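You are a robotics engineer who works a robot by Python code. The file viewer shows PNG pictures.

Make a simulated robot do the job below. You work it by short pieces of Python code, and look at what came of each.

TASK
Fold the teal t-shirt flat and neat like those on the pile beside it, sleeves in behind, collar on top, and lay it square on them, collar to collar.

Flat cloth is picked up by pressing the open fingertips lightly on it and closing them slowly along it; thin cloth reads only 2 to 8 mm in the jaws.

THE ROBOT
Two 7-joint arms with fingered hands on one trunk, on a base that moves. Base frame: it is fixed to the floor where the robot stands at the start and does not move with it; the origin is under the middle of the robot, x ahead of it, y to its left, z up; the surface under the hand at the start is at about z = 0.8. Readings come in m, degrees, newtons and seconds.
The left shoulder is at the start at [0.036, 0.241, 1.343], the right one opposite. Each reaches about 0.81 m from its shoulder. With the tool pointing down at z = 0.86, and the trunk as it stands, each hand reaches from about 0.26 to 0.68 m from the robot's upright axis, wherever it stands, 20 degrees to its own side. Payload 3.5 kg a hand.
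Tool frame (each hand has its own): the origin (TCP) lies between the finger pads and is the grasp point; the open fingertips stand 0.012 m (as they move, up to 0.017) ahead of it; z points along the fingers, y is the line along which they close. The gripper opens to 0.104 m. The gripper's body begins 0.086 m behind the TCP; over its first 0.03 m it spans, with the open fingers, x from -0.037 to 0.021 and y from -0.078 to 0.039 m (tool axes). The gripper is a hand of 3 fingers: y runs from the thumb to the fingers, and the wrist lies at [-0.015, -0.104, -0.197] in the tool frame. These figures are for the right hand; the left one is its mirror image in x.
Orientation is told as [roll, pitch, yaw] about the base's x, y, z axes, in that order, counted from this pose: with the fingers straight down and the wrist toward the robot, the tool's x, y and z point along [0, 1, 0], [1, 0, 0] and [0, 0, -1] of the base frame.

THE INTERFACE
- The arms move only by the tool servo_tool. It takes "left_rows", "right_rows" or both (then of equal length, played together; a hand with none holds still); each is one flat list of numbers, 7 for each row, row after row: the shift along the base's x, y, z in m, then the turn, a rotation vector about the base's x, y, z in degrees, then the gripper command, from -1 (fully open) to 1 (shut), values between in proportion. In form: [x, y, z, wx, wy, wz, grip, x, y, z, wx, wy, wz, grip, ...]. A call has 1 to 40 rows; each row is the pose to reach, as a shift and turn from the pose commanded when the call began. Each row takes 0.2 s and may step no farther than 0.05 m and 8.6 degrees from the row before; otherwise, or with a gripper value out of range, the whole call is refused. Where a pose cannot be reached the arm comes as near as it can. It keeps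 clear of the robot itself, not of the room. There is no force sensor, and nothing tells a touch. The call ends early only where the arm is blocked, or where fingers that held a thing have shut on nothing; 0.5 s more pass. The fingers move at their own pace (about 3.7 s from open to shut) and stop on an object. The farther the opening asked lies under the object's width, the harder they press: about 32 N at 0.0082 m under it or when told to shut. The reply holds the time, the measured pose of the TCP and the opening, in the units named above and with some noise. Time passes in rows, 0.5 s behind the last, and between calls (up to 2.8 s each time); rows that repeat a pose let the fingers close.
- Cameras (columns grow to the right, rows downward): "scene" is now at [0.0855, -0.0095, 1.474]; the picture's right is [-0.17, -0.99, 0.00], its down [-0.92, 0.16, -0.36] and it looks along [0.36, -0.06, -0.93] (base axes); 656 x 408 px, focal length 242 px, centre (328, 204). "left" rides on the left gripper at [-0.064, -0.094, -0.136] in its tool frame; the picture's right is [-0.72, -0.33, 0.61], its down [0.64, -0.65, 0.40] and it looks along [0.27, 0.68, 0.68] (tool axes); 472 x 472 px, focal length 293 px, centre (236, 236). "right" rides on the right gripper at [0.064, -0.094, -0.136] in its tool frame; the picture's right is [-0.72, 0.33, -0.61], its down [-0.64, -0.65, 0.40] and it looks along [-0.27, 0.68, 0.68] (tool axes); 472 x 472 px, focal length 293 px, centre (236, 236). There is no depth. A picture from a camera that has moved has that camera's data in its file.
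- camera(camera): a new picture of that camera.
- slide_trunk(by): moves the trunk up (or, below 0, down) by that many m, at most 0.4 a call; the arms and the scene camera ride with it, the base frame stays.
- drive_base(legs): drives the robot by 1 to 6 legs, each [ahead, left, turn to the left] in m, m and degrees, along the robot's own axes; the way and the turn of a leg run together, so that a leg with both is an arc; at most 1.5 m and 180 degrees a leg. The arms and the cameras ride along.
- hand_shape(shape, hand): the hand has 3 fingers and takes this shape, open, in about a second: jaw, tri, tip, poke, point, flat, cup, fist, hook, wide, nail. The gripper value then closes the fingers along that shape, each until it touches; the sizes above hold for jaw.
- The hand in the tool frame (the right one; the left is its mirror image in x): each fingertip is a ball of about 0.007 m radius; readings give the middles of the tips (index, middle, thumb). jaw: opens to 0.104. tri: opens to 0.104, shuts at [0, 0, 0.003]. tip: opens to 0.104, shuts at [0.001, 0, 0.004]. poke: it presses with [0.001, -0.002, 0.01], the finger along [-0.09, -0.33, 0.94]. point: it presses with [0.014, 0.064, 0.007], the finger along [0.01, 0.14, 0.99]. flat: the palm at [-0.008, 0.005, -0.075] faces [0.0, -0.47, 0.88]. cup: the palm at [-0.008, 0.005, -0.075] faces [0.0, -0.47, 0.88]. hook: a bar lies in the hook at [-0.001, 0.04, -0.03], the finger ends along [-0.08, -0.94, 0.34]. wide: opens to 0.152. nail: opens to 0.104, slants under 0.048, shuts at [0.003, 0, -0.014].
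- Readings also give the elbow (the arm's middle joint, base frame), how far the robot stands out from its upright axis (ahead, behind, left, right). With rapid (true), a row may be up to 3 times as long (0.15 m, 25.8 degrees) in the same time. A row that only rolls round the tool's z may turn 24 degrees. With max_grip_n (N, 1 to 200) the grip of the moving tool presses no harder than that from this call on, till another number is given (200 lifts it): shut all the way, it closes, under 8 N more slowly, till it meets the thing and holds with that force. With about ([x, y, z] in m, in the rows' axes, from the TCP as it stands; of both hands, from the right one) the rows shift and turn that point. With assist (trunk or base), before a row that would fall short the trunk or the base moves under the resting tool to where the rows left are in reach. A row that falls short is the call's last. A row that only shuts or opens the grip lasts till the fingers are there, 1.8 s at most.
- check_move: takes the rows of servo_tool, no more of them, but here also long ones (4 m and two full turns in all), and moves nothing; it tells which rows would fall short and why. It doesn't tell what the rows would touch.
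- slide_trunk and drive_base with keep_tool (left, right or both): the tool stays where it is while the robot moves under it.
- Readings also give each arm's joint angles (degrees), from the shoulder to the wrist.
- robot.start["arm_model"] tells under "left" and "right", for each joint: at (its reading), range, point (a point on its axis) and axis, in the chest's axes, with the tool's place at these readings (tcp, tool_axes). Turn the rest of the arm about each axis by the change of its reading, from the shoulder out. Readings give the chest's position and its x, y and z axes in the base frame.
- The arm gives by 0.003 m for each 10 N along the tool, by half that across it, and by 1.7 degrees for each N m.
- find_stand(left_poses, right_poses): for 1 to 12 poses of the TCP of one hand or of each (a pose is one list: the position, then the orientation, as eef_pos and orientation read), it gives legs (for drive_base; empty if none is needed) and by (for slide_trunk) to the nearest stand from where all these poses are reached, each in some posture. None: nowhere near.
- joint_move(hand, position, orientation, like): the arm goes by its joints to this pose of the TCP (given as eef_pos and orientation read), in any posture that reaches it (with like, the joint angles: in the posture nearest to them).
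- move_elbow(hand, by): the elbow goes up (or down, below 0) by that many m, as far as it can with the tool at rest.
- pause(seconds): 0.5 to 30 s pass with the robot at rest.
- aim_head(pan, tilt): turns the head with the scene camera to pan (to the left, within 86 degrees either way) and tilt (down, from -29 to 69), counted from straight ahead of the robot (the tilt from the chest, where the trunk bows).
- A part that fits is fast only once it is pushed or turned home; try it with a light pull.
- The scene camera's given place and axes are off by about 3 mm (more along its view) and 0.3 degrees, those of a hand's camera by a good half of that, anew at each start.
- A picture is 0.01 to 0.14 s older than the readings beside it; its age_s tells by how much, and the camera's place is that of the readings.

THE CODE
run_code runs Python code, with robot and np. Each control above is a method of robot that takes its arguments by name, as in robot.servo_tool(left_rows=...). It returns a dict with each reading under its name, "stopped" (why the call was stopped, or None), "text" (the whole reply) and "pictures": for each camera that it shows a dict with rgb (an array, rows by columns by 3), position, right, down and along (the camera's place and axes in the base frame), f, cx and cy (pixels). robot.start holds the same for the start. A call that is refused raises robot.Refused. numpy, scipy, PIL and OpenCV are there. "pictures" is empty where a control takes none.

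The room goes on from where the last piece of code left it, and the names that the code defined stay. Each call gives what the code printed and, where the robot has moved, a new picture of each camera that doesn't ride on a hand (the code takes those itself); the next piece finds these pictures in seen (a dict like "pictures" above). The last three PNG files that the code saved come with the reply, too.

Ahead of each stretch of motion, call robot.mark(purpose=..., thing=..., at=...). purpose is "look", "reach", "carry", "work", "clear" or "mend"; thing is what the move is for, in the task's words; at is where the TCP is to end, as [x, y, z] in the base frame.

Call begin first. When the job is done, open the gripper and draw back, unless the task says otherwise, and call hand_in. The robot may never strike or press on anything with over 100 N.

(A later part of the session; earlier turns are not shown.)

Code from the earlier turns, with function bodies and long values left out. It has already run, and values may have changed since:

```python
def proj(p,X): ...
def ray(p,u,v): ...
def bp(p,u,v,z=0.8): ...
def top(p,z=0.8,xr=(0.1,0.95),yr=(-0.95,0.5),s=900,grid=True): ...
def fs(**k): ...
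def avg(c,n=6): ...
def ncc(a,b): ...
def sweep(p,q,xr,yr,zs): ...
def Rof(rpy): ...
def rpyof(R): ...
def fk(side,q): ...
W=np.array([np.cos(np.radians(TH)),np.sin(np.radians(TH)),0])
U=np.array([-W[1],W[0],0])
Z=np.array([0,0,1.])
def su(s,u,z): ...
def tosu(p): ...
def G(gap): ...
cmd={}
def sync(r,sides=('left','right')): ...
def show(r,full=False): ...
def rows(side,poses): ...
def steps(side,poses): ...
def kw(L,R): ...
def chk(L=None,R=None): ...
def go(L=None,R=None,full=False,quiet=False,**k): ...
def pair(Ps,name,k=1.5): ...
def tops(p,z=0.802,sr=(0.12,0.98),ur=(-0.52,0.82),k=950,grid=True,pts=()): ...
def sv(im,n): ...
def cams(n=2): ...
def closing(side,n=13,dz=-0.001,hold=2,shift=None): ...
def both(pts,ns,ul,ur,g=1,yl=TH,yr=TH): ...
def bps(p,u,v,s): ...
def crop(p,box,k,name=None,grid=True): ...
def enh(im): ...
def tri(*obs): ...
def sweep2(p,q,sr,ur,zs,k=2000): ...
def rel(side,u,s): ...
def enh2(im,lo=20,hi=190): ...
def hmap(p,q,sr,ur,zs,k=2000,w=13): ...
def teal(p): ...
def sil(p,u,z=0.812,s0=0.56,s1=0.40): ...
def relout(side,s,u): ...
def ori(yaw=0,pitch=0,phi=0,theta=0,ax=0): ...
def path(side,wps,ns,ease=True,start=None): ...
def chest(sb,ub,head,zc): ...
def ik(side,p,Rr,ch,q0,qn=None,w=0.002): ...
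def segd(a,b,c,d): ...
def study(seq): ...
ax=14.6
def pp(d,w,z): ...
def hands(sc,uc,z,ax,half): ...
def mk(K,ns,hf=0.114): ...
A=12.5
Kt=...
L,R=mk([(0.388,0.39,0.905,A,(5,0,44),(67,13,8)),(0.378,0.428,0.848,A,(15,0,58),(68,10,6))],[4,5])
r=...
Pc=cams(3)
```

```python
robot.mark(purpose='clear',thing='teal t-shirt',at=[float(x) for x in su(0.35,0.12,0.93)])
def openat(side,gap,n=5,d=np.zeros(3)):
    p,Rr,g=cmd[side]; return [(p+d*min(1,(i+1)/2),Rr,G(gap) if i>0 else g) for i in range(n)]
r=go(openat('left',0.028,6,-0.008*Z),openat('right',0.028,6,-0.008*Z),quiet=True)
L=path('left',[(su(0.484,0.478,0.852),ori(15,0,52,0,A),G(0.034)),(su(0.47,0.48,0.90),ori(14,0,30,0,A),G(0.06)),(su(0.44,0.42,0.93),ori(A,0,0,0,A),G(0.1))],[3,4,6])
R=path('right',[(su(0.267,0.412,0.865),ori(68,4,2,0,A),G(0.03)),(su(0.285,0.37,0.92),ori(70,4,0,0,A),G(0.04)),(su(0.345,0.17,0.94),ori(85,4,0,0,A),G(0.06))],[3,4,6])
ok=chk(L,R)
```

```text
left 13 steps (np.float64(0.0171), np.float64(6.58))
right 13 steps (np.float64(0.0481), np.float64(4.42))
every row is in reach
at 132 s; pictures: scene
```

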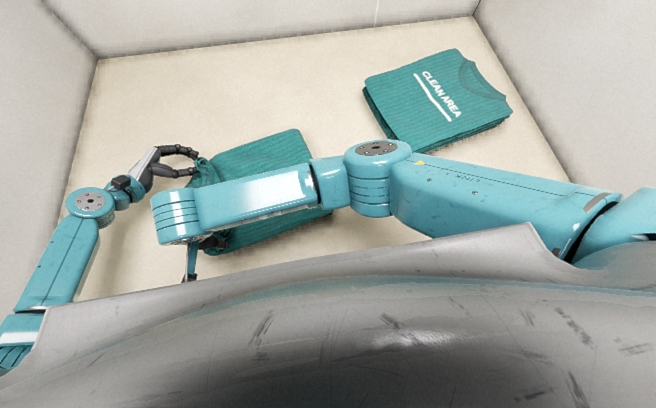

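```python
L=path('left',[(su(0.484,0.478,0.852),ori(15,0,52,0,A),G(0.034)),(su(0.475,0.49,0.90),ori(14,0,30,0,A),G(0.06)),(su(0.45,0.47,0.93),ori(A,0,5,0,A),G(0.1))],[3,4,6])
if chk(L,R): r=go(L,R,True)
P12=cams(6); pair(P12,'a.png'); sv(tops(P12['scene'],0.82,(0.18,0.7),(0.0,0.7),1800),'b.png')
```

```text
left 13 steps (np.float64(0.0146), np.float64(6.37))
right 13 steps (np.float64(0.0481), np.float64(4.42))
every row is in reach
t 135.3 stopped None
left [0.4443 0.0863 0.9294] su [0.4504 0.4706 0.9294] [-4.9, -0.2, 18.1] gap 0.0968 err [ 0.3  0.6 -0.6] elbow su [0.13  0.648 1.053] q [20.0, 50.2, -23.4, 126.2, 27.1, -82.8, 55.4]
   tips [[-0.0054, 0.0534, 0.0047], [0.0108, 0.057, 0.0039], [-0.0001, -0.058, 0.0022]]
right [ 0.367  -0.2225  0.9397] su [0.3449 0.1703 0.9397] [-0.2, 3.6, 90.4] gap 0.0594 err [-0.1  0.3 -0.3] elbow su [ 0.296 -0.196  1.122] q [68.1, 32.7, -80.0, 120.0, 67.8, -63.2, -1.3]
   tips [[0.0068, 0.0373, 0.0036], [-0.0104, 0.0369, 0.0033], [-0.0001, -0.0376, 0.0028]]
chest [0.0572, -0.2383, 1.2444] [0.0982, 0.0093, 0.9951] base [0.0215, -0.2419, 5.4] trunk [-0.339, 0.415] out [0.52, 0.24, 0.54, 0.44]
at 135 s; pictures: scene, a.png, b.png
```

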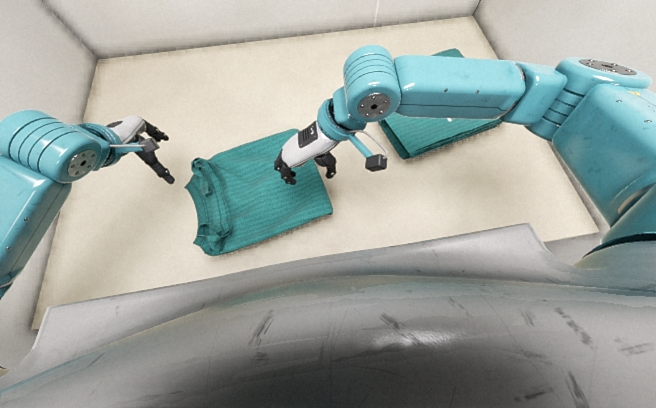

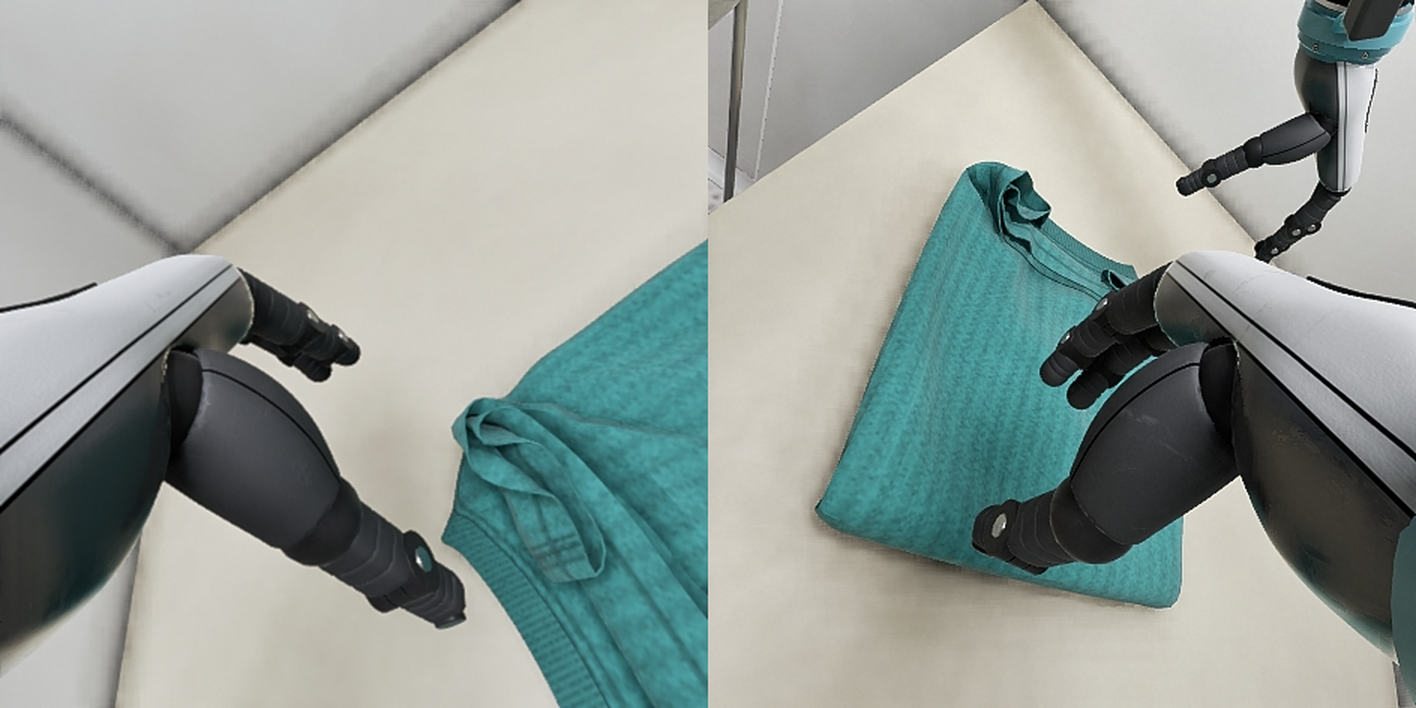

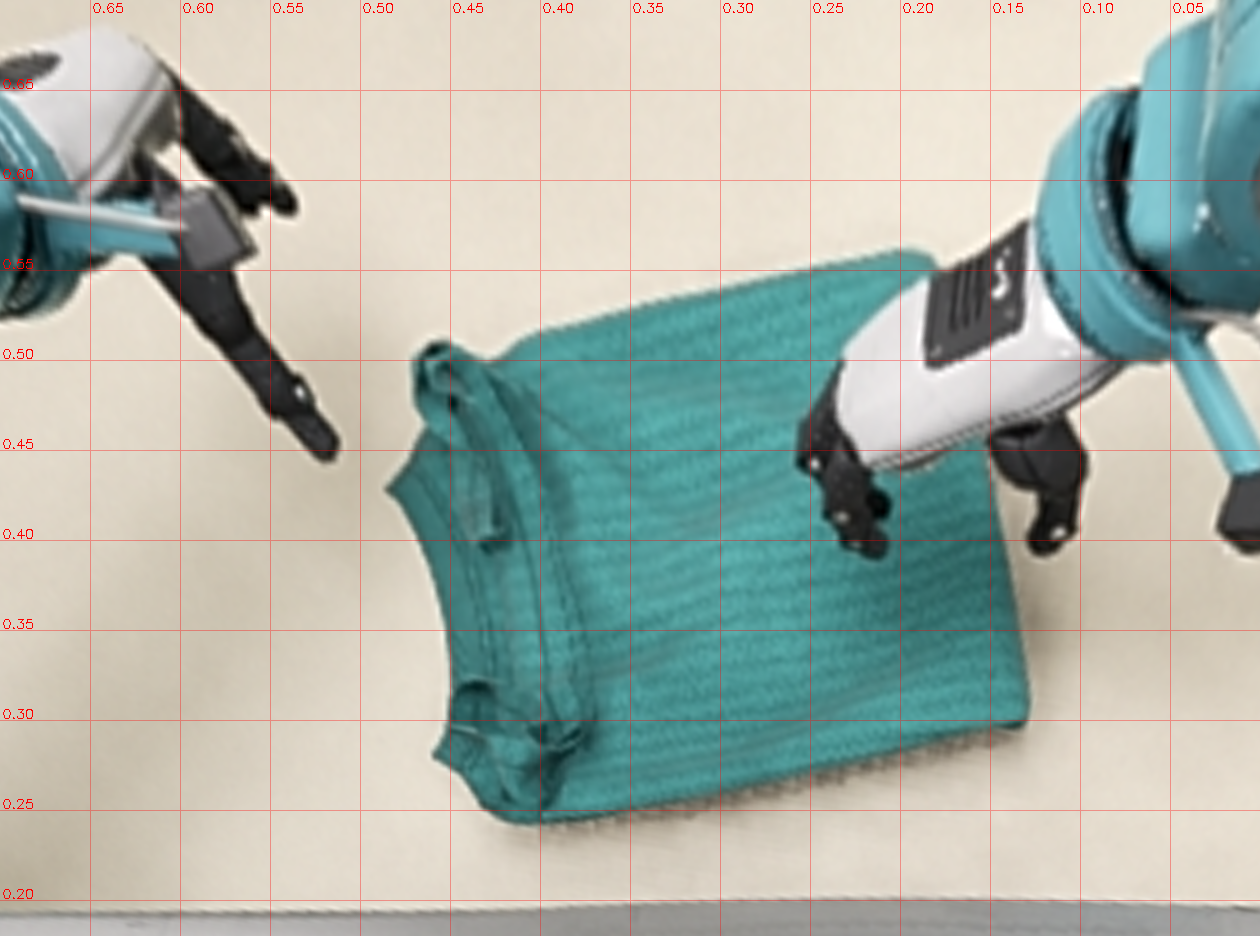

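```python
P12=cams(10)
sv(enh2(crop(P12['right'],(150,90,310,220),8),10,160),'a.png'); sv(enh2(crop(P12['left'],(280,220,472,472),4),10,160),'b.png'); sv(enh2(crop(P12['scene'],(175,145,260,262),9),50,180),'c.png')
zs=np.arange(0.80,0.86,0.001)
for s0,u0 in [(0.30,0.33),(0.30,0.28),(0.30,0.22),(0.33,0.35),(0.34,0.30),(0.28,0.35)]:
    print('R/S',s0,u0,sweep2(P12['right'],P12['scene'],(s0-0.02,s0+0.02),(u0-0.02,u0+0.02),zs,1200))
for s0,u0 in [(0.44,0.36),(0.47,0.36),(0.41,0.38),(0.44,0.40),(0.42,0.43),(0.38,0.42)]:
    print('L/S',s0,u0,sweep2(P12['left'],P12['scene'],(s0-0.02,s0+0.02),(u0-0.02,u0+0.02),zs,1200))
```

```text
R/S 0.3 0.33 (np.float64(0.825), np.float64(0.86))
R/S 0.3 0.28 (np.float64(0.824), np.float64(0.81))
R/S 0.3 0.22 (np.float64(0.837), np.float64(0.82))
R/S 0.33 0.35 (np.float64(0.824), np.float64(0.51))
R/S 0.34 0.3 (np.float64(0.833), np.float64(0.83))
R/S 0.28 0.35 (np.float64(0.828), np.float64(0.78))
L/S 0.44 0.36 (np.float64(0.822), np.float64(0.17))
L/S 0.47 0.36 (np.float64(0.819), np.float64(0.18))
L/S 0.41 0.38 (np.float64(0.807), np.float64(0.16))
L/S 0.44 0.4 (np.float64(0.822), np.float64(0.75))
L/S 0.42 0.43 (np.float64(0.822), np.float64(0.72))
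L/S 0.38 0.42 (np.float64(0.808), np.float64(0.26))
at 135 s; pictures: a.png, b.png, c.png
```

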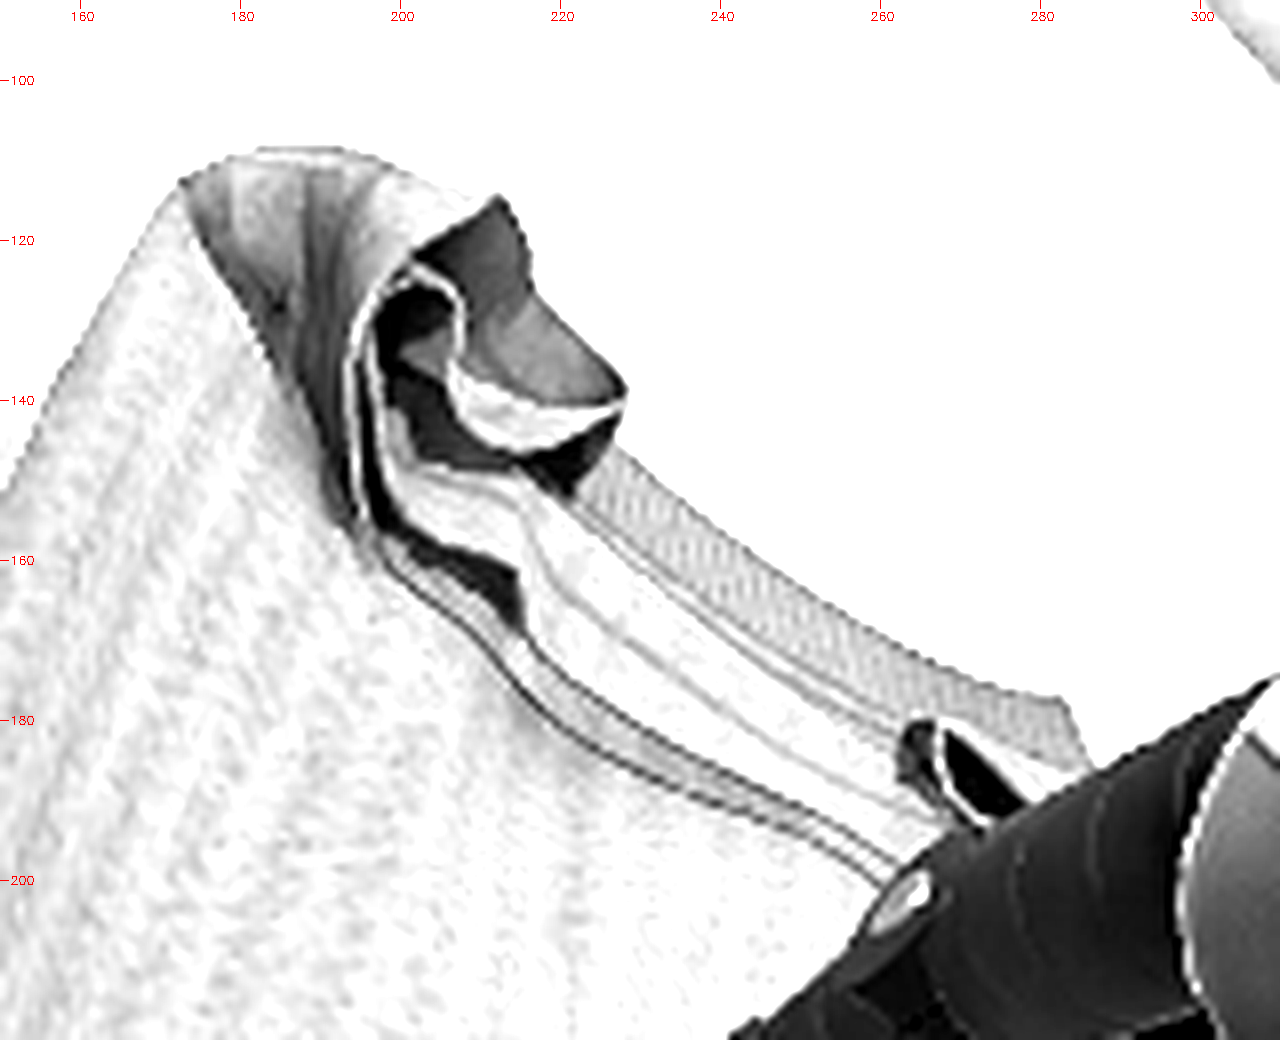

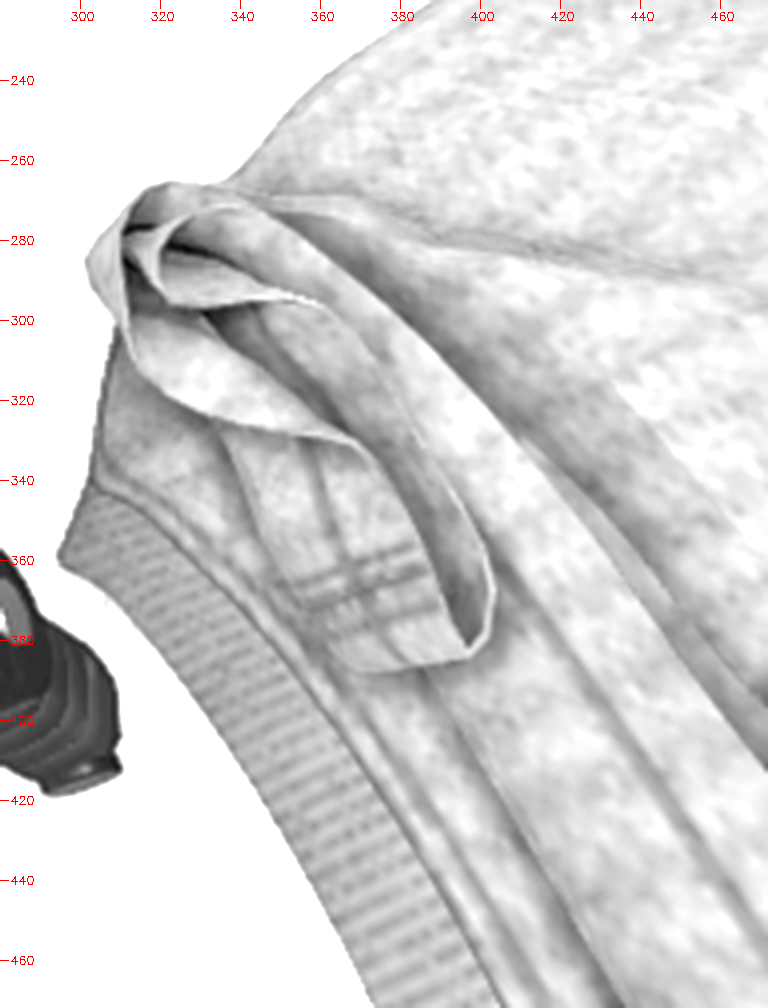

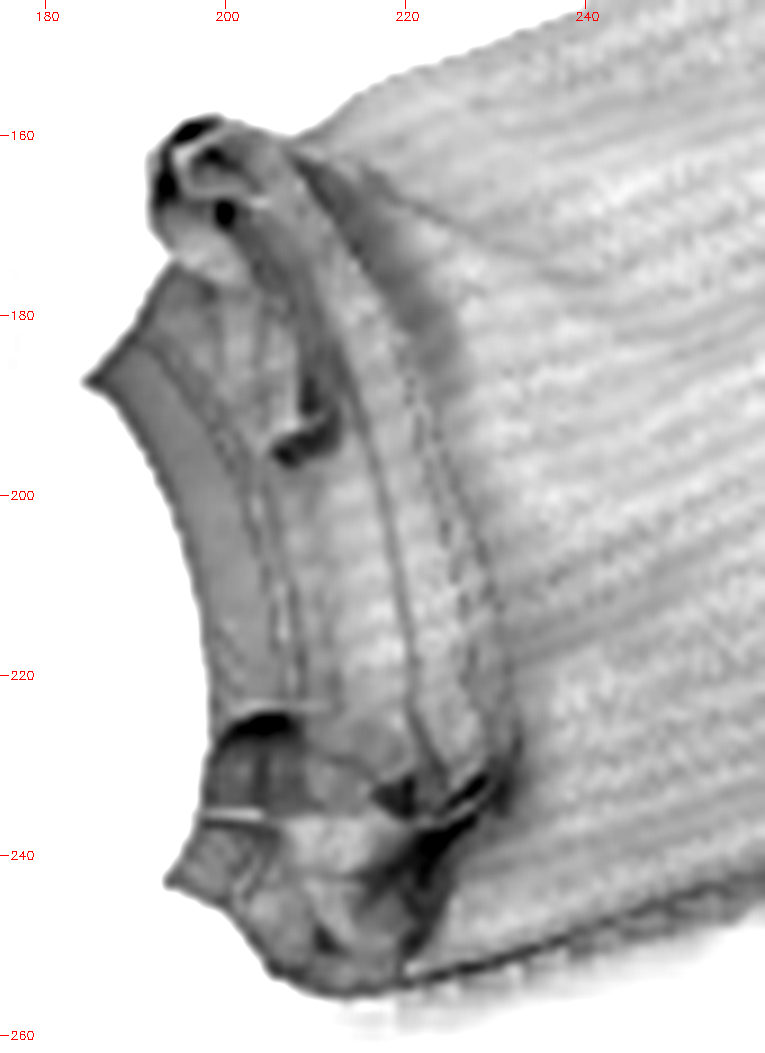

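```python
def evalpose(st,side,p,Rm,q0):
    q,e,P_=ik(side,p,Rm,chest(*st),q0)
    sh,el,wr=P_[1],P_[3],P_[5]; n=(wr-sh)/np.linalg.norm(wr-sh); c=sh+n*((el-sh)@n); rad=np.linalg.norm(el-c)
    worst=tosu(c)[1]-rad*np.sqrt(1-(n@U)**2)
    return f"{side[0]} e{e*1000:3.0f} R{np.linalg.norm(wr-sh):.3f} q{q.round(0)} el{tosu(el).round(2)} worst_u {worst:.2f} wr{tosu(wr).round(2)}",P_
qL0=np.array([70,0,-30,50,30,-35,-30.]); qR0=np.array([60,5,-30,70,40,-90,-80.])
for st in [(0,-0.05,-25,1.34),(0,-0.06,-18,1.34)]:
    print('==',st)
    for name,d,z,(pl,tl),(pr,tr) in [('top',0.33,1.20,(40,40),(55,35)),('top2',0.33,1.20,(50,30),(65,45)),('mid',0.17,1.04,(40,30),(50,30)),('end',0.02,0.885,(35,15),(45,20))]:
        a,Pa_=evalpose(st,'left',pp(d,0.08,z),ori(-90+ax,0,pl,tl,ax),qL0); b,Pb_=evalpose(st,'right',pp(d,-0.09,z),ori(90+ax,0,pr,tr,ax),qR0)
        print(name,'\n  ',a,'\n  ',b)
```

```text
== (0, -0.05, -25, 1.34)
top 
   l e  0 R0.557 q[ 64.  -6. -29.  46.   4. -19. -10.] el[ 0.36 -0.    1.22] worst_u -0.10 wr[ 0.55 -0.21  1.26] 
   r e  0 R0.498 q[  68.    3.  -35.   74.   30.  -99. -118.] el[ 0.19 -0.4   1.24] worst_u -0.47 wr[ 0.42 -0.35  1.38]
top2 
   l e  0 R0.561 q[ 63.  -3. -28.  43.  55. -10. -50.] el[0.37 0.01 1.21] worst_u -0.09 wr[ 0.57 -0.19  1.23] 
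   r e  0 R0.466 q[  62.    6.  -36.   85.   25.  -94. -127.] el[ 0.17 -0.41  1.2 ] worst_u -0.49 wr[ 0.39 -0.35  1.36]
mid 
   l e  0 R0.498 q[ 32.  12. -18.  74.  56. -21. -59.] el[0.31 0.13 1.09] worst_u -0.09 wr[ 0.53 -0.04  1.11] 
   r e  0 R0.487 q[ 49.  -8. -48.  78.  17. -92. -99.] el[ 0.16 -0.32  1.15] worst_u -0.40 wr[ 0.4  -0.2   1.23]
end 
   l e  0 R0.541 q[  23.   14.    7.   55.   89.  -50. -106.] el[0.28 0.17 1.07] worst_u 0.03 wr[0.54 0.12 0.98] 
   r e  6 R0.560 q[ 55. -23. -89.  44.  40. -65. -68.] el[ 0.18 -0.24  1.18] worst_u -0.25 wr[ 0.39 -0.07  1.09]
== (0, -0.06, -18, 1.34)
top 
   l e  0 R0.579 q[ 73. -17. -28.  24.  19.  -8. -27.] el[ 0.34 -0.02  1.27] worst_u -0.06 wr[ 0.55 -0.21  1.26] 
   r e  0 R0.467 q[  64.   10.  -31.   85.   29. -104. -115.] el[ 0.21 -0.42  1.22] worst_u -0.50 wr[ 0.42 -0.35  1.38]
top2 
   l e  1 R0.583 q[ 77. -15. -32.  12. -38.  14.  46.] el[ 0.35 -0.02  1.28] worst_u -0.02 wr[ 0.57 -0.18  1.23] 
   r e  0 R0.435 q[  57.   13.  -31.   95.   24.  -99. -125.] el[ 0.19 -0.43  1.19] worst_u -0.52 wr[ 0.39 -0.35  1.36]
mid 
   l e  0 R0.520 q[ 37.   4. -19.  65.  65. -23. -74.] el[0.3  0.11 1.11] worst_u -0.07 wr[ 0.53 -0.04  1.11] 
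   r e  0 R0.462 q[ 45.  -2. -46.  87.  16. -97. -95.] el[ 0.18 -0.34  1.13] worst_u -0.42 wr[ 0.4  -0.2   1.23]
end 
   l e  0 R0.561 q[  32.    9.    4.   43.   88.  -52. -112.] el[0.29 0.15 1.09] worst_u 0.06 wr[0.54 0.12 0.98] 
   r e  0 R0.555 q[ 41. -23. -57.  47.   8. -75. -77.] el[ 0.17 -0.22  1.14] worst_u -0.25 wr[ 0.4  -0.06  1.09]
at 135 s; pictures: none, as the robot has not moved
```

```python
robot.mark(purpose='work',thing='teal t-shirt',at=[float(x) for x in su(0.352,0.49,0.83)])
oL=ori(A,0,-8,0,A)
L=path('left',[(su(0.39,0.375,0.885),oL,-1),(su(0.380,0.360,0.845),oL,-1),(su(0.378,0.368,0.8305),oL,-1)],[5,3,2])
R=path('right',[(su(0.337,0.10,0.92),ori(90+A,0,0,15,A),G(0.07))],[10])
if chk(L,R):
    r=go(L,R); Pa=cams(3); pair(Pa,'a.png')
```

```text
left 10 steps (np.float64(0.0329), np.float64(3.85))
right 10 steps (np.float64(0.0108), np.float64(3.51))
every row is in reach
t 137.5 stopped None
left [ 0.3826 -0.0226  0.8297] su [0.3789 0.3679 0.8297] [8.1, -0.1, 17.7] gap 0.0972 err [ 0.9 -0.  -0.8] elbow su [0.131 0.566 0.986] q [18.4, 32.4, -51.6, 123.8, -7.1, -96.6, 63.4]
right [ 0.3653 -0.2923  0.9193] su [0.3367 0.1009 0.9193] [-15.0, -0.2, 107.9] gap 0.0701 err [-0.3  0.9 -0.7] elbow su [ 0.237 -0.275  1.136] q [64.5, 51.3, -83.7, 129.0, 69.2, -48.5, -32.7]
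at 141 s; pictures: scene, a.png
```

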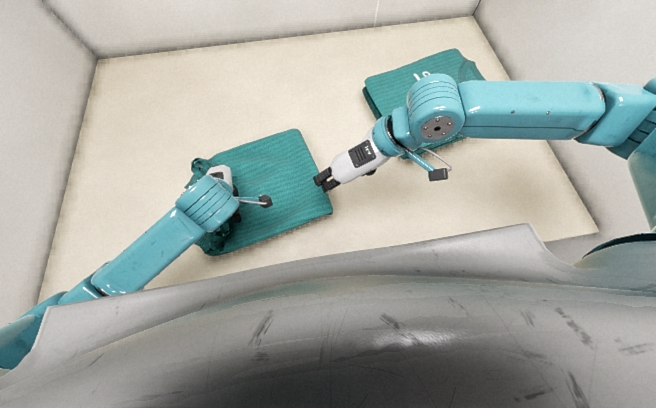

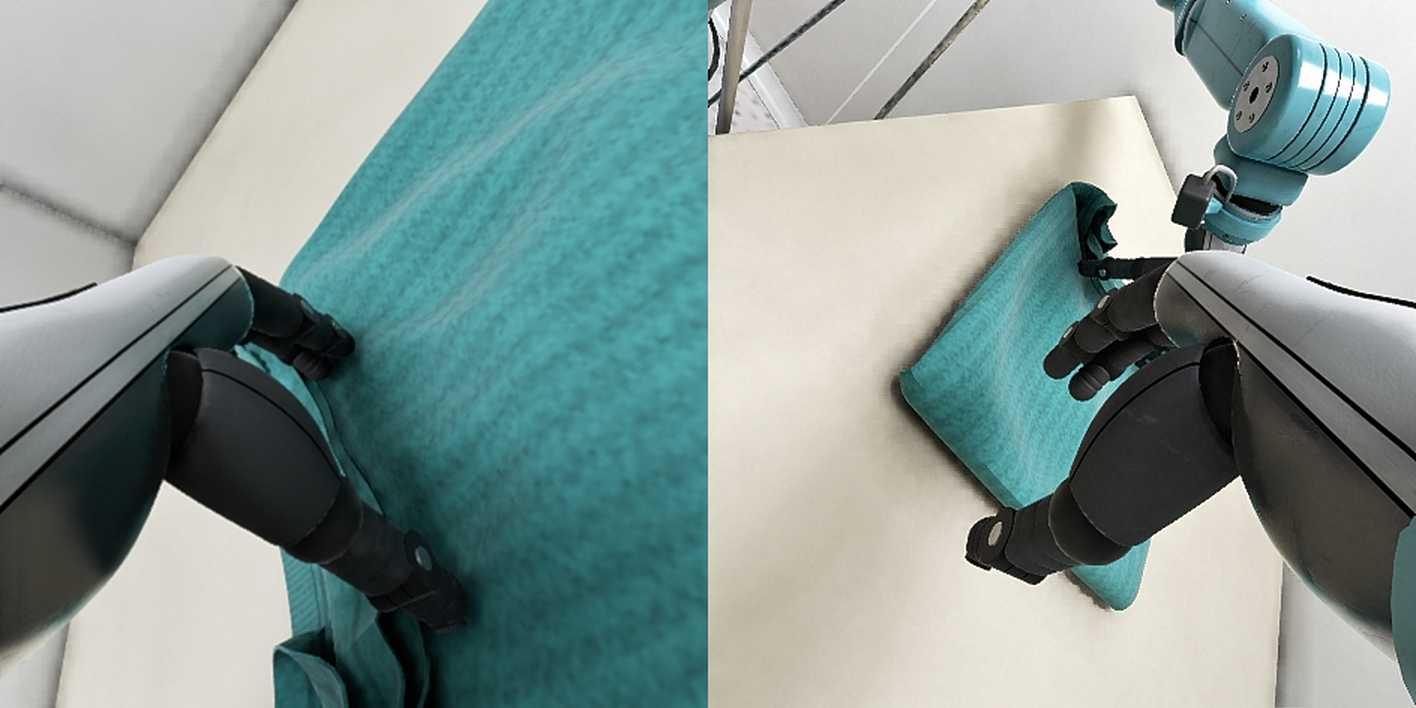

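```python
L=path('left',[(su(0.364,0.432,0.829),ori(A,0,0,0,A),-1)],[6])
if chk(L): r=go(L)
Pa=cams(3); pair(Pa,'a.png'); sv(tops(Pa['scene'],0.82,(0.18,0.7),(0.0,0.7),1800),'b.png')
```

```text
left 6 steps (np.float64(0.0158), np.float64(1.93))
every row is in reach
t 145.4 stopped None
left [0.3624 0.0397 0.828 ] su [0.3645 0.4318 0.828 ] [-0.2, -0.2, 17.6] gap 0.0972 err [ 0.5 -0.2 -1. ] elbow su [0.085 0.644 1.037] q [8.2, 50.4, -42.0, 129.8, 2.3, -78.2, 70.6]
right [ 0.3656 -0.2924  0.9193] su [0.337  0.1008 0.9193] [-14.9, -0.2, 107.8] gap 0.0701 err [-0.   0.8 -0.7] elbow su [ 0.237 -0.274  1.136] q [64.4, 51.3, -83.7, 128.9, 69.2, -48.5, -32.6]
at 149 s; pictures: scene, a.png, b.png
```

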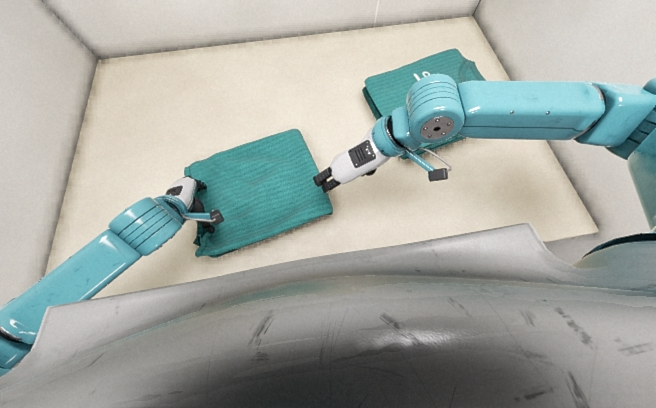

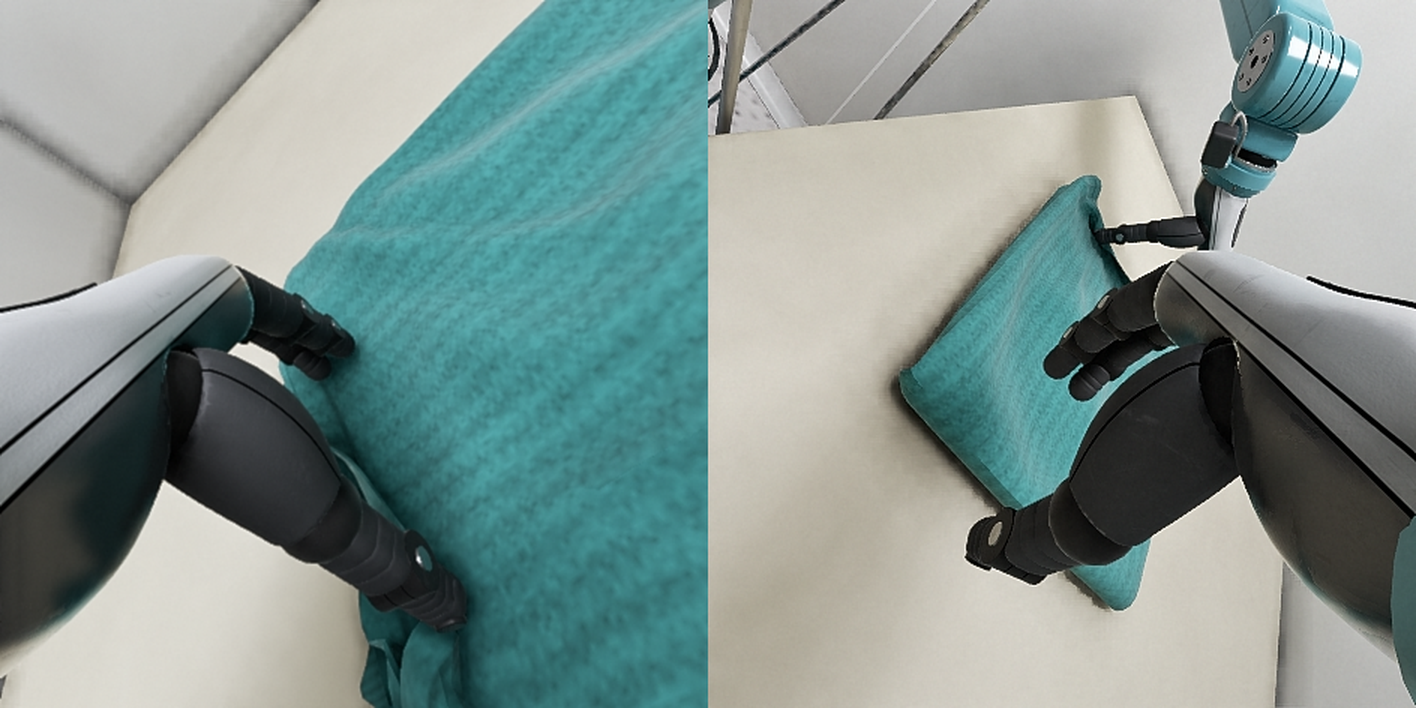

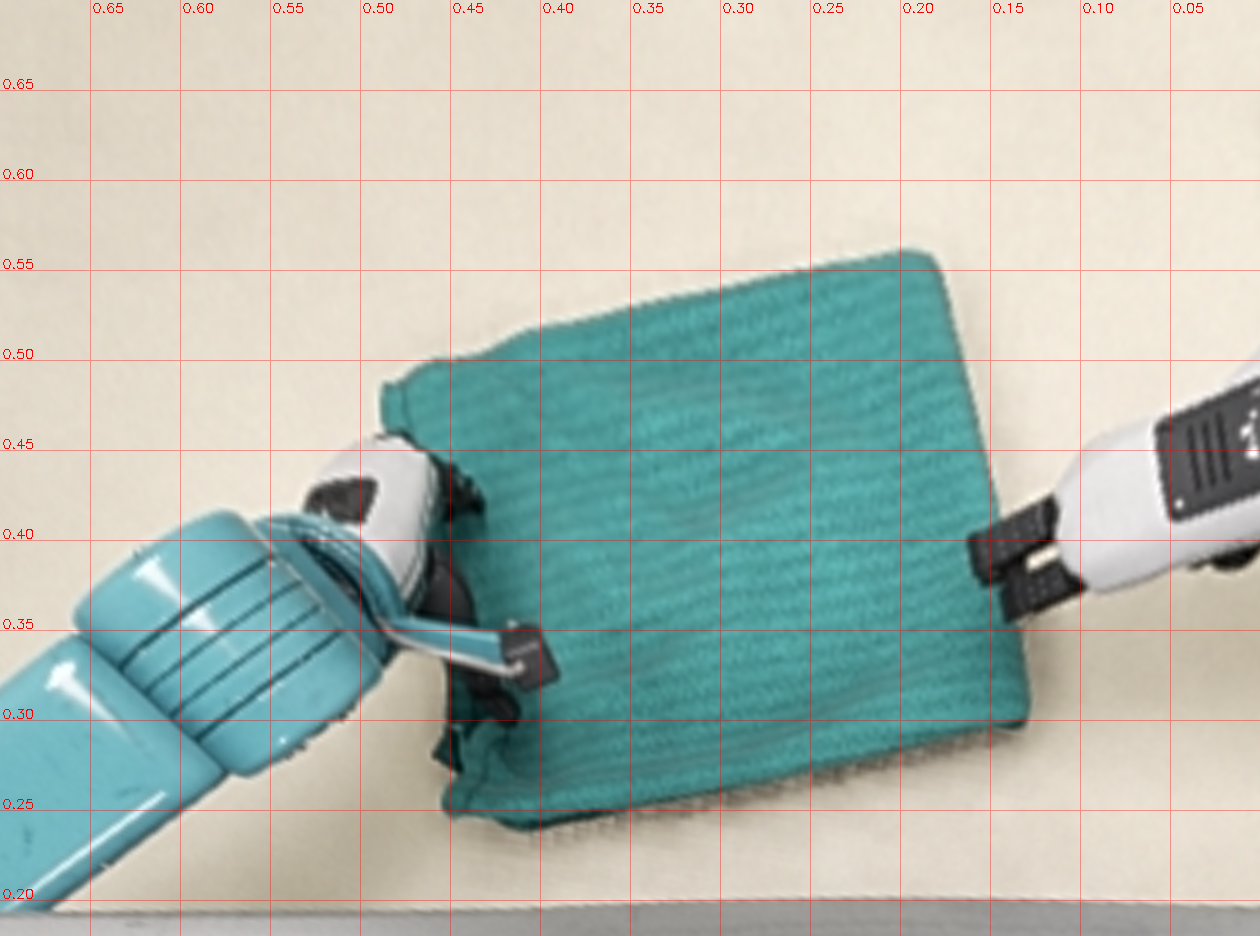

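```python
L=path('left',[(su(0.357,0.465,0.825),ori(A,0,0,0,A),-1),(su(0.350,0.497,0.824),ori(A,0,-3,0,A),-1),(su(0.36,0.50,0.875),ori(A-5,0,-3,0,A),G(0.095)),(su(0.45,0.36,0.93),ori(-30,0,0,8,A),G(0.08)),(su(0.51,0.19,0.92),ori(-90+A,0,0,15,A),G(0.07))],[3,3,3,7,8])
if chk(L): r=go(L,None,True)
P13=cams(8); pair(P13,'a.png'); sv(tops(P13['scene'],0.82,(0.18,0.7),(0.0,0.7),1800),'b.png')
```

```text
left 24 steps (np.float64(0.0314), np.float64(7.95))
every row is in reach
t 158.2 stopped None
left [ 0.5297 -0.1866  0.9191] su [0.5102 0.191  0.9191] [15.0, -0.4, -72.1] gap 0.0696 err [ 0.1  1.  -0.9] elbow su [0.291 0.512 1.076] q [57.8, 21.8, -62.8, 93.4, 54.5, -61.2, -22.8]
   tips [[-0.0062, 0.0436, 0.0035], [0.011, 0.0427, 0.0041], [-0.001, -0.0441, 0.0022]]
right [ 0.3656 -0.2924  0.9194] su [0.337  0.1008 0.9194] [-14.9, -0.2, 107.8] gap 0.0701 err [-0.   0.8 -0.6] elbow su [ 0.237 -0.274  1.136] q [64.4, 51.3, -83.7, 128.9, 69.2, -48.5, -32.6]
   tips [[0.0067, 0.0424, 0.0039], [-0.0108, 0.0423, 0.0039], [-0.0001, -0.0421, 0.0037]]
chest [0.057, -0.2384, 1.2448] [0.0979, 0.0092, 0.9952] base [0.0215, -0.2419, 5.4] trunk [-0.339, 0.415] out [0.54, 0.24, 0.4, 0.52]
at 158 s; pictures: scene, a.png, b.png
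```

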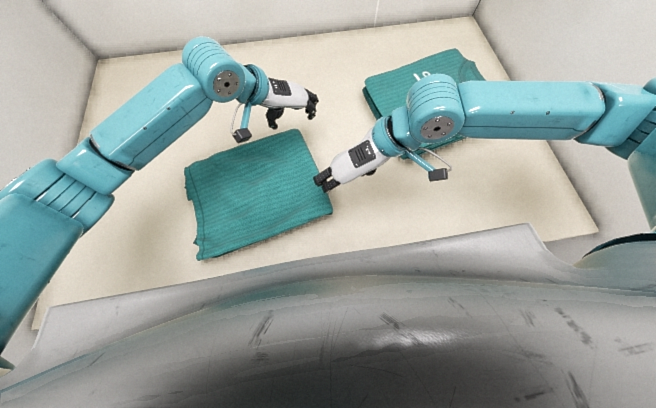

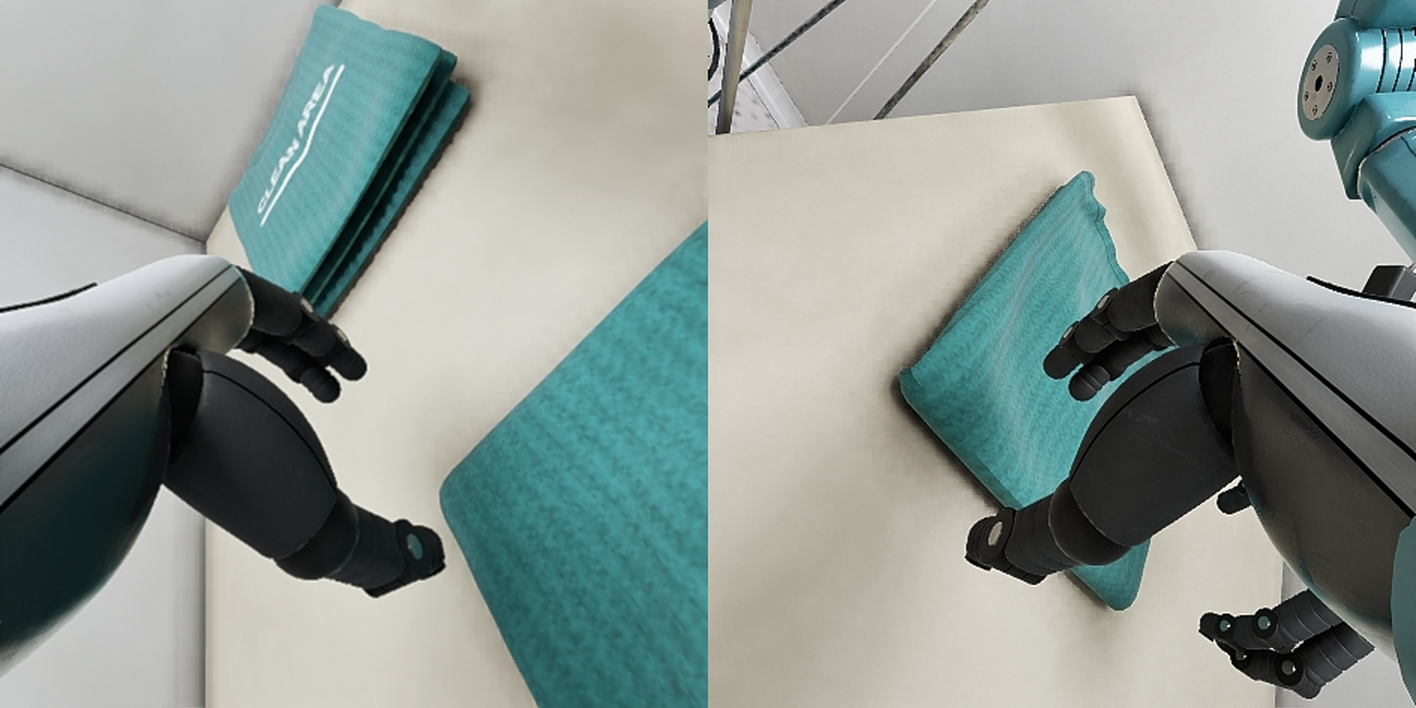

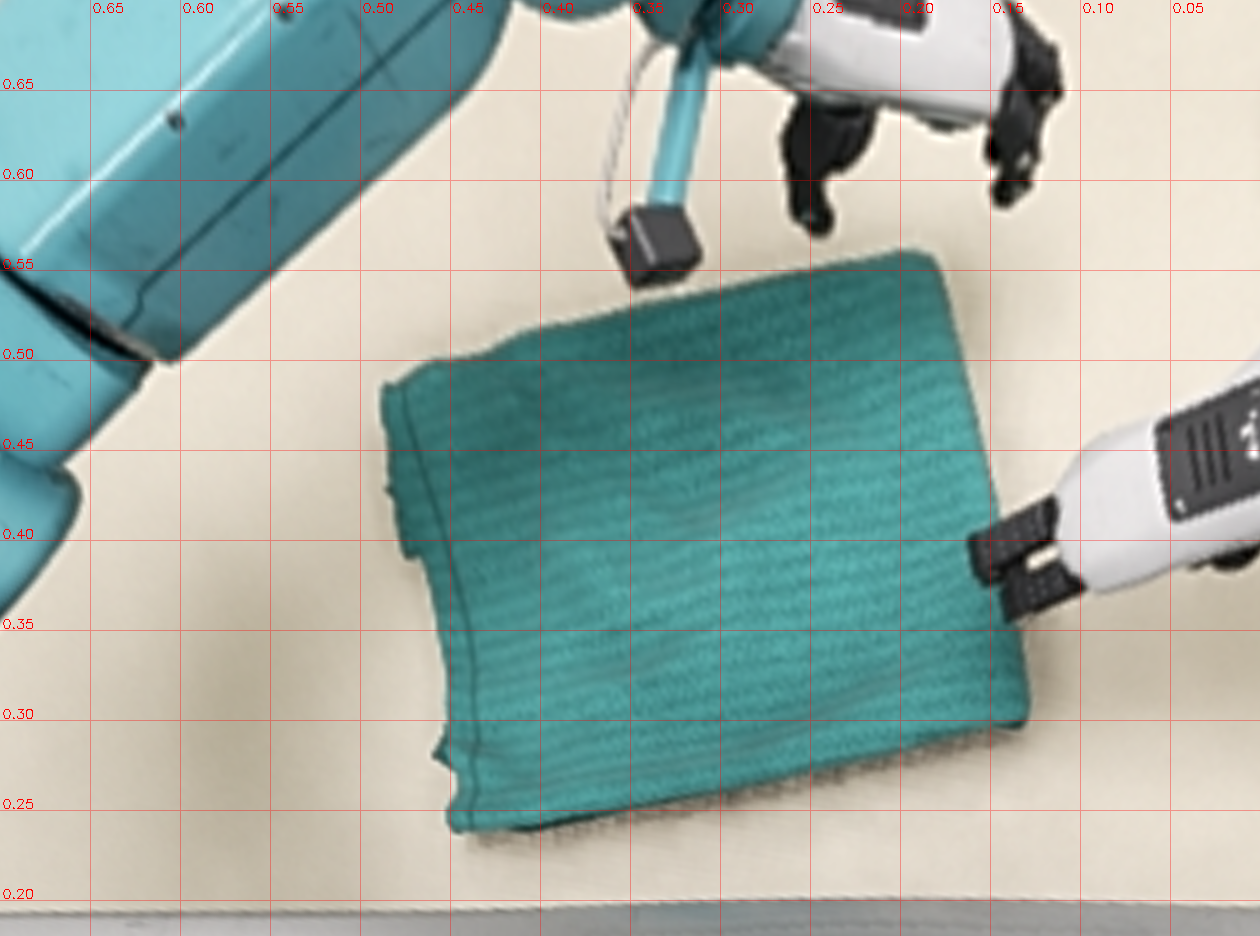

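```python
S,Lc,Rc=P13['scene'],P13['left'],P13['right']
print('near',tri((Rc,(129,251)),(S,(332,213))))
print('far',tri((Lc,(295,328)),(S,(297.5,129.3))),tri((Lc,(295,328)),(Rc,(280,404))))
zs=np.arange(0.80,0.86,0.001)
for s0,u0 in [(0.33,0.155),(0.33,0.175),(0.33,0.2),(0.33,0.24),(0.37,0.18)]:
    print('R/R',s0,u0,sweep2(Rc,P12['right'],(s0-0.015,s0+0.015),(u0-0.01,u0+0.01),zs,2000))
for s0,u0 in [(0.50,0.19),(0.50,0.21),(0.50,0.235),(0.46,0.2)]:
    print('L/S',s0,u0,sweep2(Lc,S,(s0-0.025,s0+0.025),(u0-0.012,u0+0.012),zs,1200))
sv(np.hstack([enh2(tops(x,0.825,(0.27,0.59),(0.09,0.27),2400),10,190) for x in (Lc,Rc,S)]),'a.png')
```

```text
near (array([0.3   , 0.1314, 0.8162]), np.float64(0.0))
far (array([0.5693, 0.1837, 0.8078]), np.float64(0.0011)) (array([0.5619, 0.1873, 0.8179]), np.float64(0.0007))
R/R 0.33 0.155 (np.float64(0.834), np.float64(0.7))
R/R 0.33 0.175 (np.float64(0.852), np.float64(0.52))
R/R 0.33 0.2 (np.float64(0.823), np.float64(0.33))
R/R 0.33 0.24 (np.float64(0.819), np.float64(0.79))
R/R 0.37 0.18 (np.float64(0.824), np.float64(0.21))
L/S 0.5 0.19 (np.float64(0.815), np.float64(0.77))
L/S 0.5 0.21 (np.float64(0.809), np.float64(0.78))
L/S 0.5 0.235 (np.float64(0.806), np.float64(0.83))
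L/S 0.46 0.2 (np.float64(0.811), np.float64(0.81))
at 158 s; pictures: a.png
```

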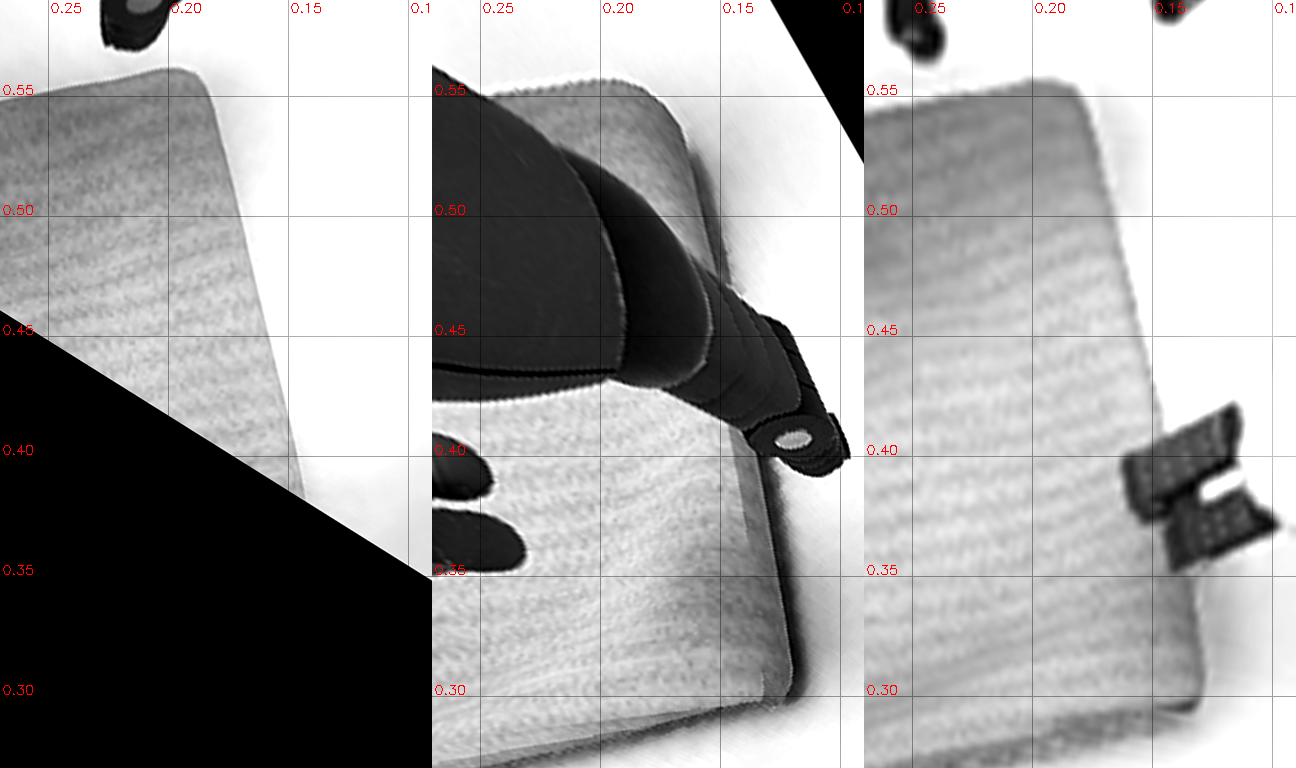

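```python
A=11.5; FC=np.array([0.4325,0.157]); bA=np.array([np.cos(np.radians(A)),np.sin(np.radians(A))]); aA=np.array([-bA[1],bA[0]])
def fp(d,w,z): q=FC+aA*d+bA*w; return su(q[0],q[1],z)
gap=0.044; h=gap/2+0.007
tipsL=np.array([[-0.006,h,0.004],[0.011,h,0.004],[0,-h,0.003]]); tipsR=tipsL*[-1,1,1]
oL=ori(-90+A,0,-8,15,A); oR=ori(90+A,0,-8,15,A)
zL=0.802+0.007-(tipsL@oL.T)[:2,2].min(); zR=0.802+0.007-(tipsR@oR.T)[2,2]
print(zL,zR,(tipsL@oL.T)[:,2]+zL-0.007,(tipsR@oR.T)[:,2]+zR-0.007)
robot.mark(purpose='reach',thing='teal t-shirt',at=[float(x) for x in fp(0.016,-0.09,zR)])
L=path('left',[(fp(0.014,0.087,0.86),oL,G(gap)),(fp(0.016,0.087,zL-0.001),oL,G(gap))],[5,4])
R=path('right',[(fp(0.012,-0.09,0.865),oR,G(gap)),(fp(0.016,-0.09,zR-0.001),oR,G(gap))],[5,4])
if chk(L,R):
    r=go(L,R); Pa=cams(2); pair(Pa,'a.png')
```

```text
0.8183999233537127 0.8159055964354825 [0.802      0.8063571  0.81256637] [0.80757771 0.81193482 0.802     ]
left 9 steps (np.float64(0.0158), np.float64(2.39))
right 9 steps (np.float64(0.0199), np.float64(2.39))
every row is in reach
t 160.5 stopped None
left [ 0.5347 -0.1872  0.8176] su [0.5151 0.1899 0.8176] [14.8, 7.7, -73.2] gap 0.0433 err [ 0.6 -0.   0.2] elbow su [0.288 0.473 1.056] q [55.2, 14.5, -70.0, 75.7, 51.1, -54.8, -29.6]
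right [ 0.365  -0.2374  0.8171] su [0.3415 0.1556 0.8171] [-15.3, -8.1, 107.1] gap 0.0444 err [0.3 0.9 2.2] elbow su [ 0.236 -0.231  1.073] q [52.2, 40.4, -88.0, 110.1, 65.4, -31.9, -42.3]
at 161 s; pictures: scene, a.png
```

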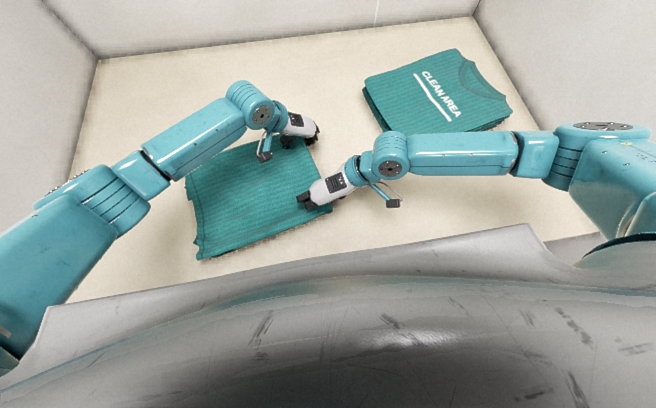

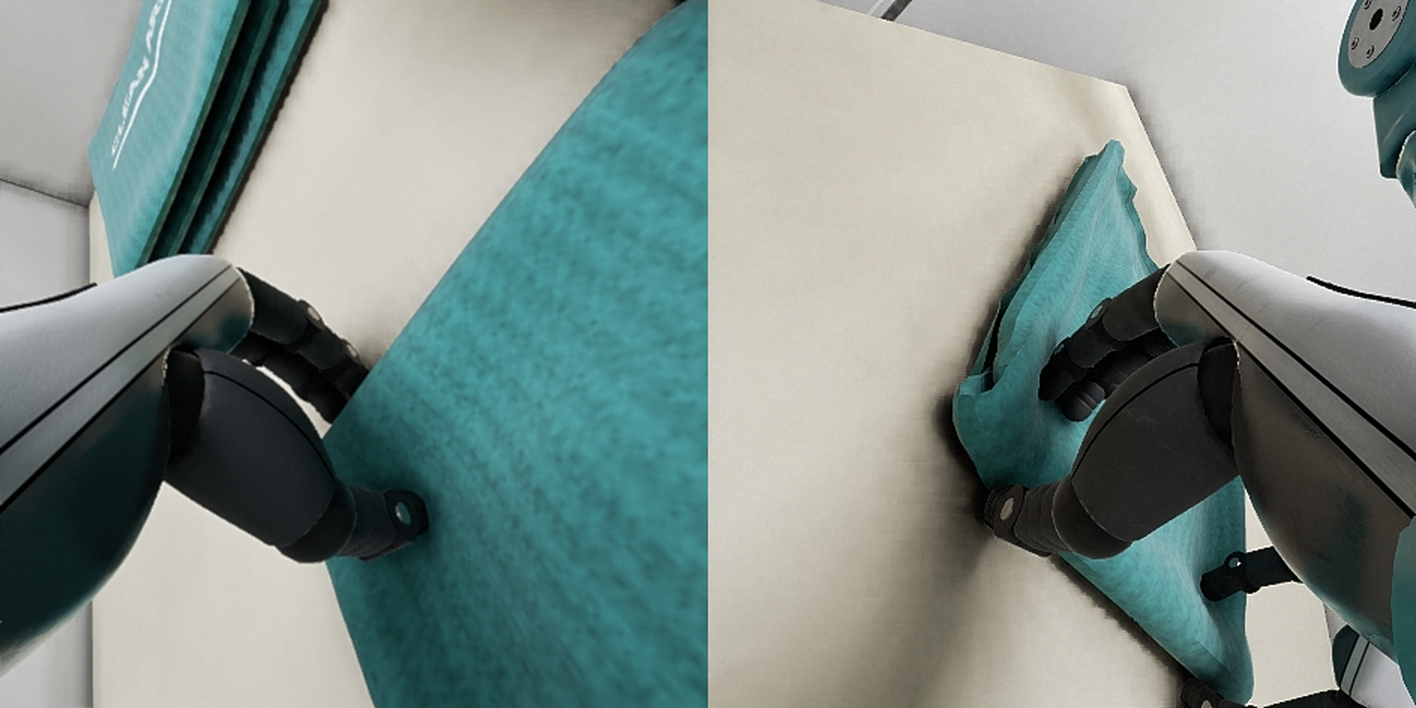

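```python
a3=aA[0]*W+aA[1]*U
r=go(closing('left',10,-0.0025,2,0.004*a3),closing('right',10,0.0,2,0.004*a3),True)
Pc=cams(3); pair(Pc,'a.png'); sv(tops(Pc['scene'],0.82,(0.18,0.7),(0.0,0.7),1800),'b.png')
```

```text
t 164.8 stopped None
left [ 0.5327 -0.1829  0.8151] su [0.5135 0.1944 0.8151] [14.8, 7.7, -73.3] gap 0.0101 err [-0.3  0.4  0.2] elbow su [0.286 0.478 1.055] q [54.8, 15.2, -69.9, 76.2, 51.2, -54.6, -29.8]
   tips [[-0.004, 0.0121, 0.003], [0.012, 0.0122, 0.0026], [0.0005, -0.0048, 0.0]]
right [ 0.3635 -0.2325  0.8189] su [0.3405 0.1606 0.8189] [-15.4, -8.5, 107.1] gap 0.0067 err [-0.  2.  4.] elbow su [ 0.237 -0.229  1.071] q [52.0, 39.9, -87.8, 110.2, 64.8, -31.9, -41.6]
   tips [[0.006, 0.0091, 0.0043], [-0.0122, 0.0109, 0.0036], [0.0011, -0.0093, 0.0016]]
chest [0.0563, -0.2385, 1.2447] [0.0973, 0.0091, 0.9952] base [0.0215, -0.2419, 5.4] trunk [-0.339, 0.415] out [0.54, 0.24, 0.37, 0.47]
at 165 s; pictures: scene, a.png, b.png
```

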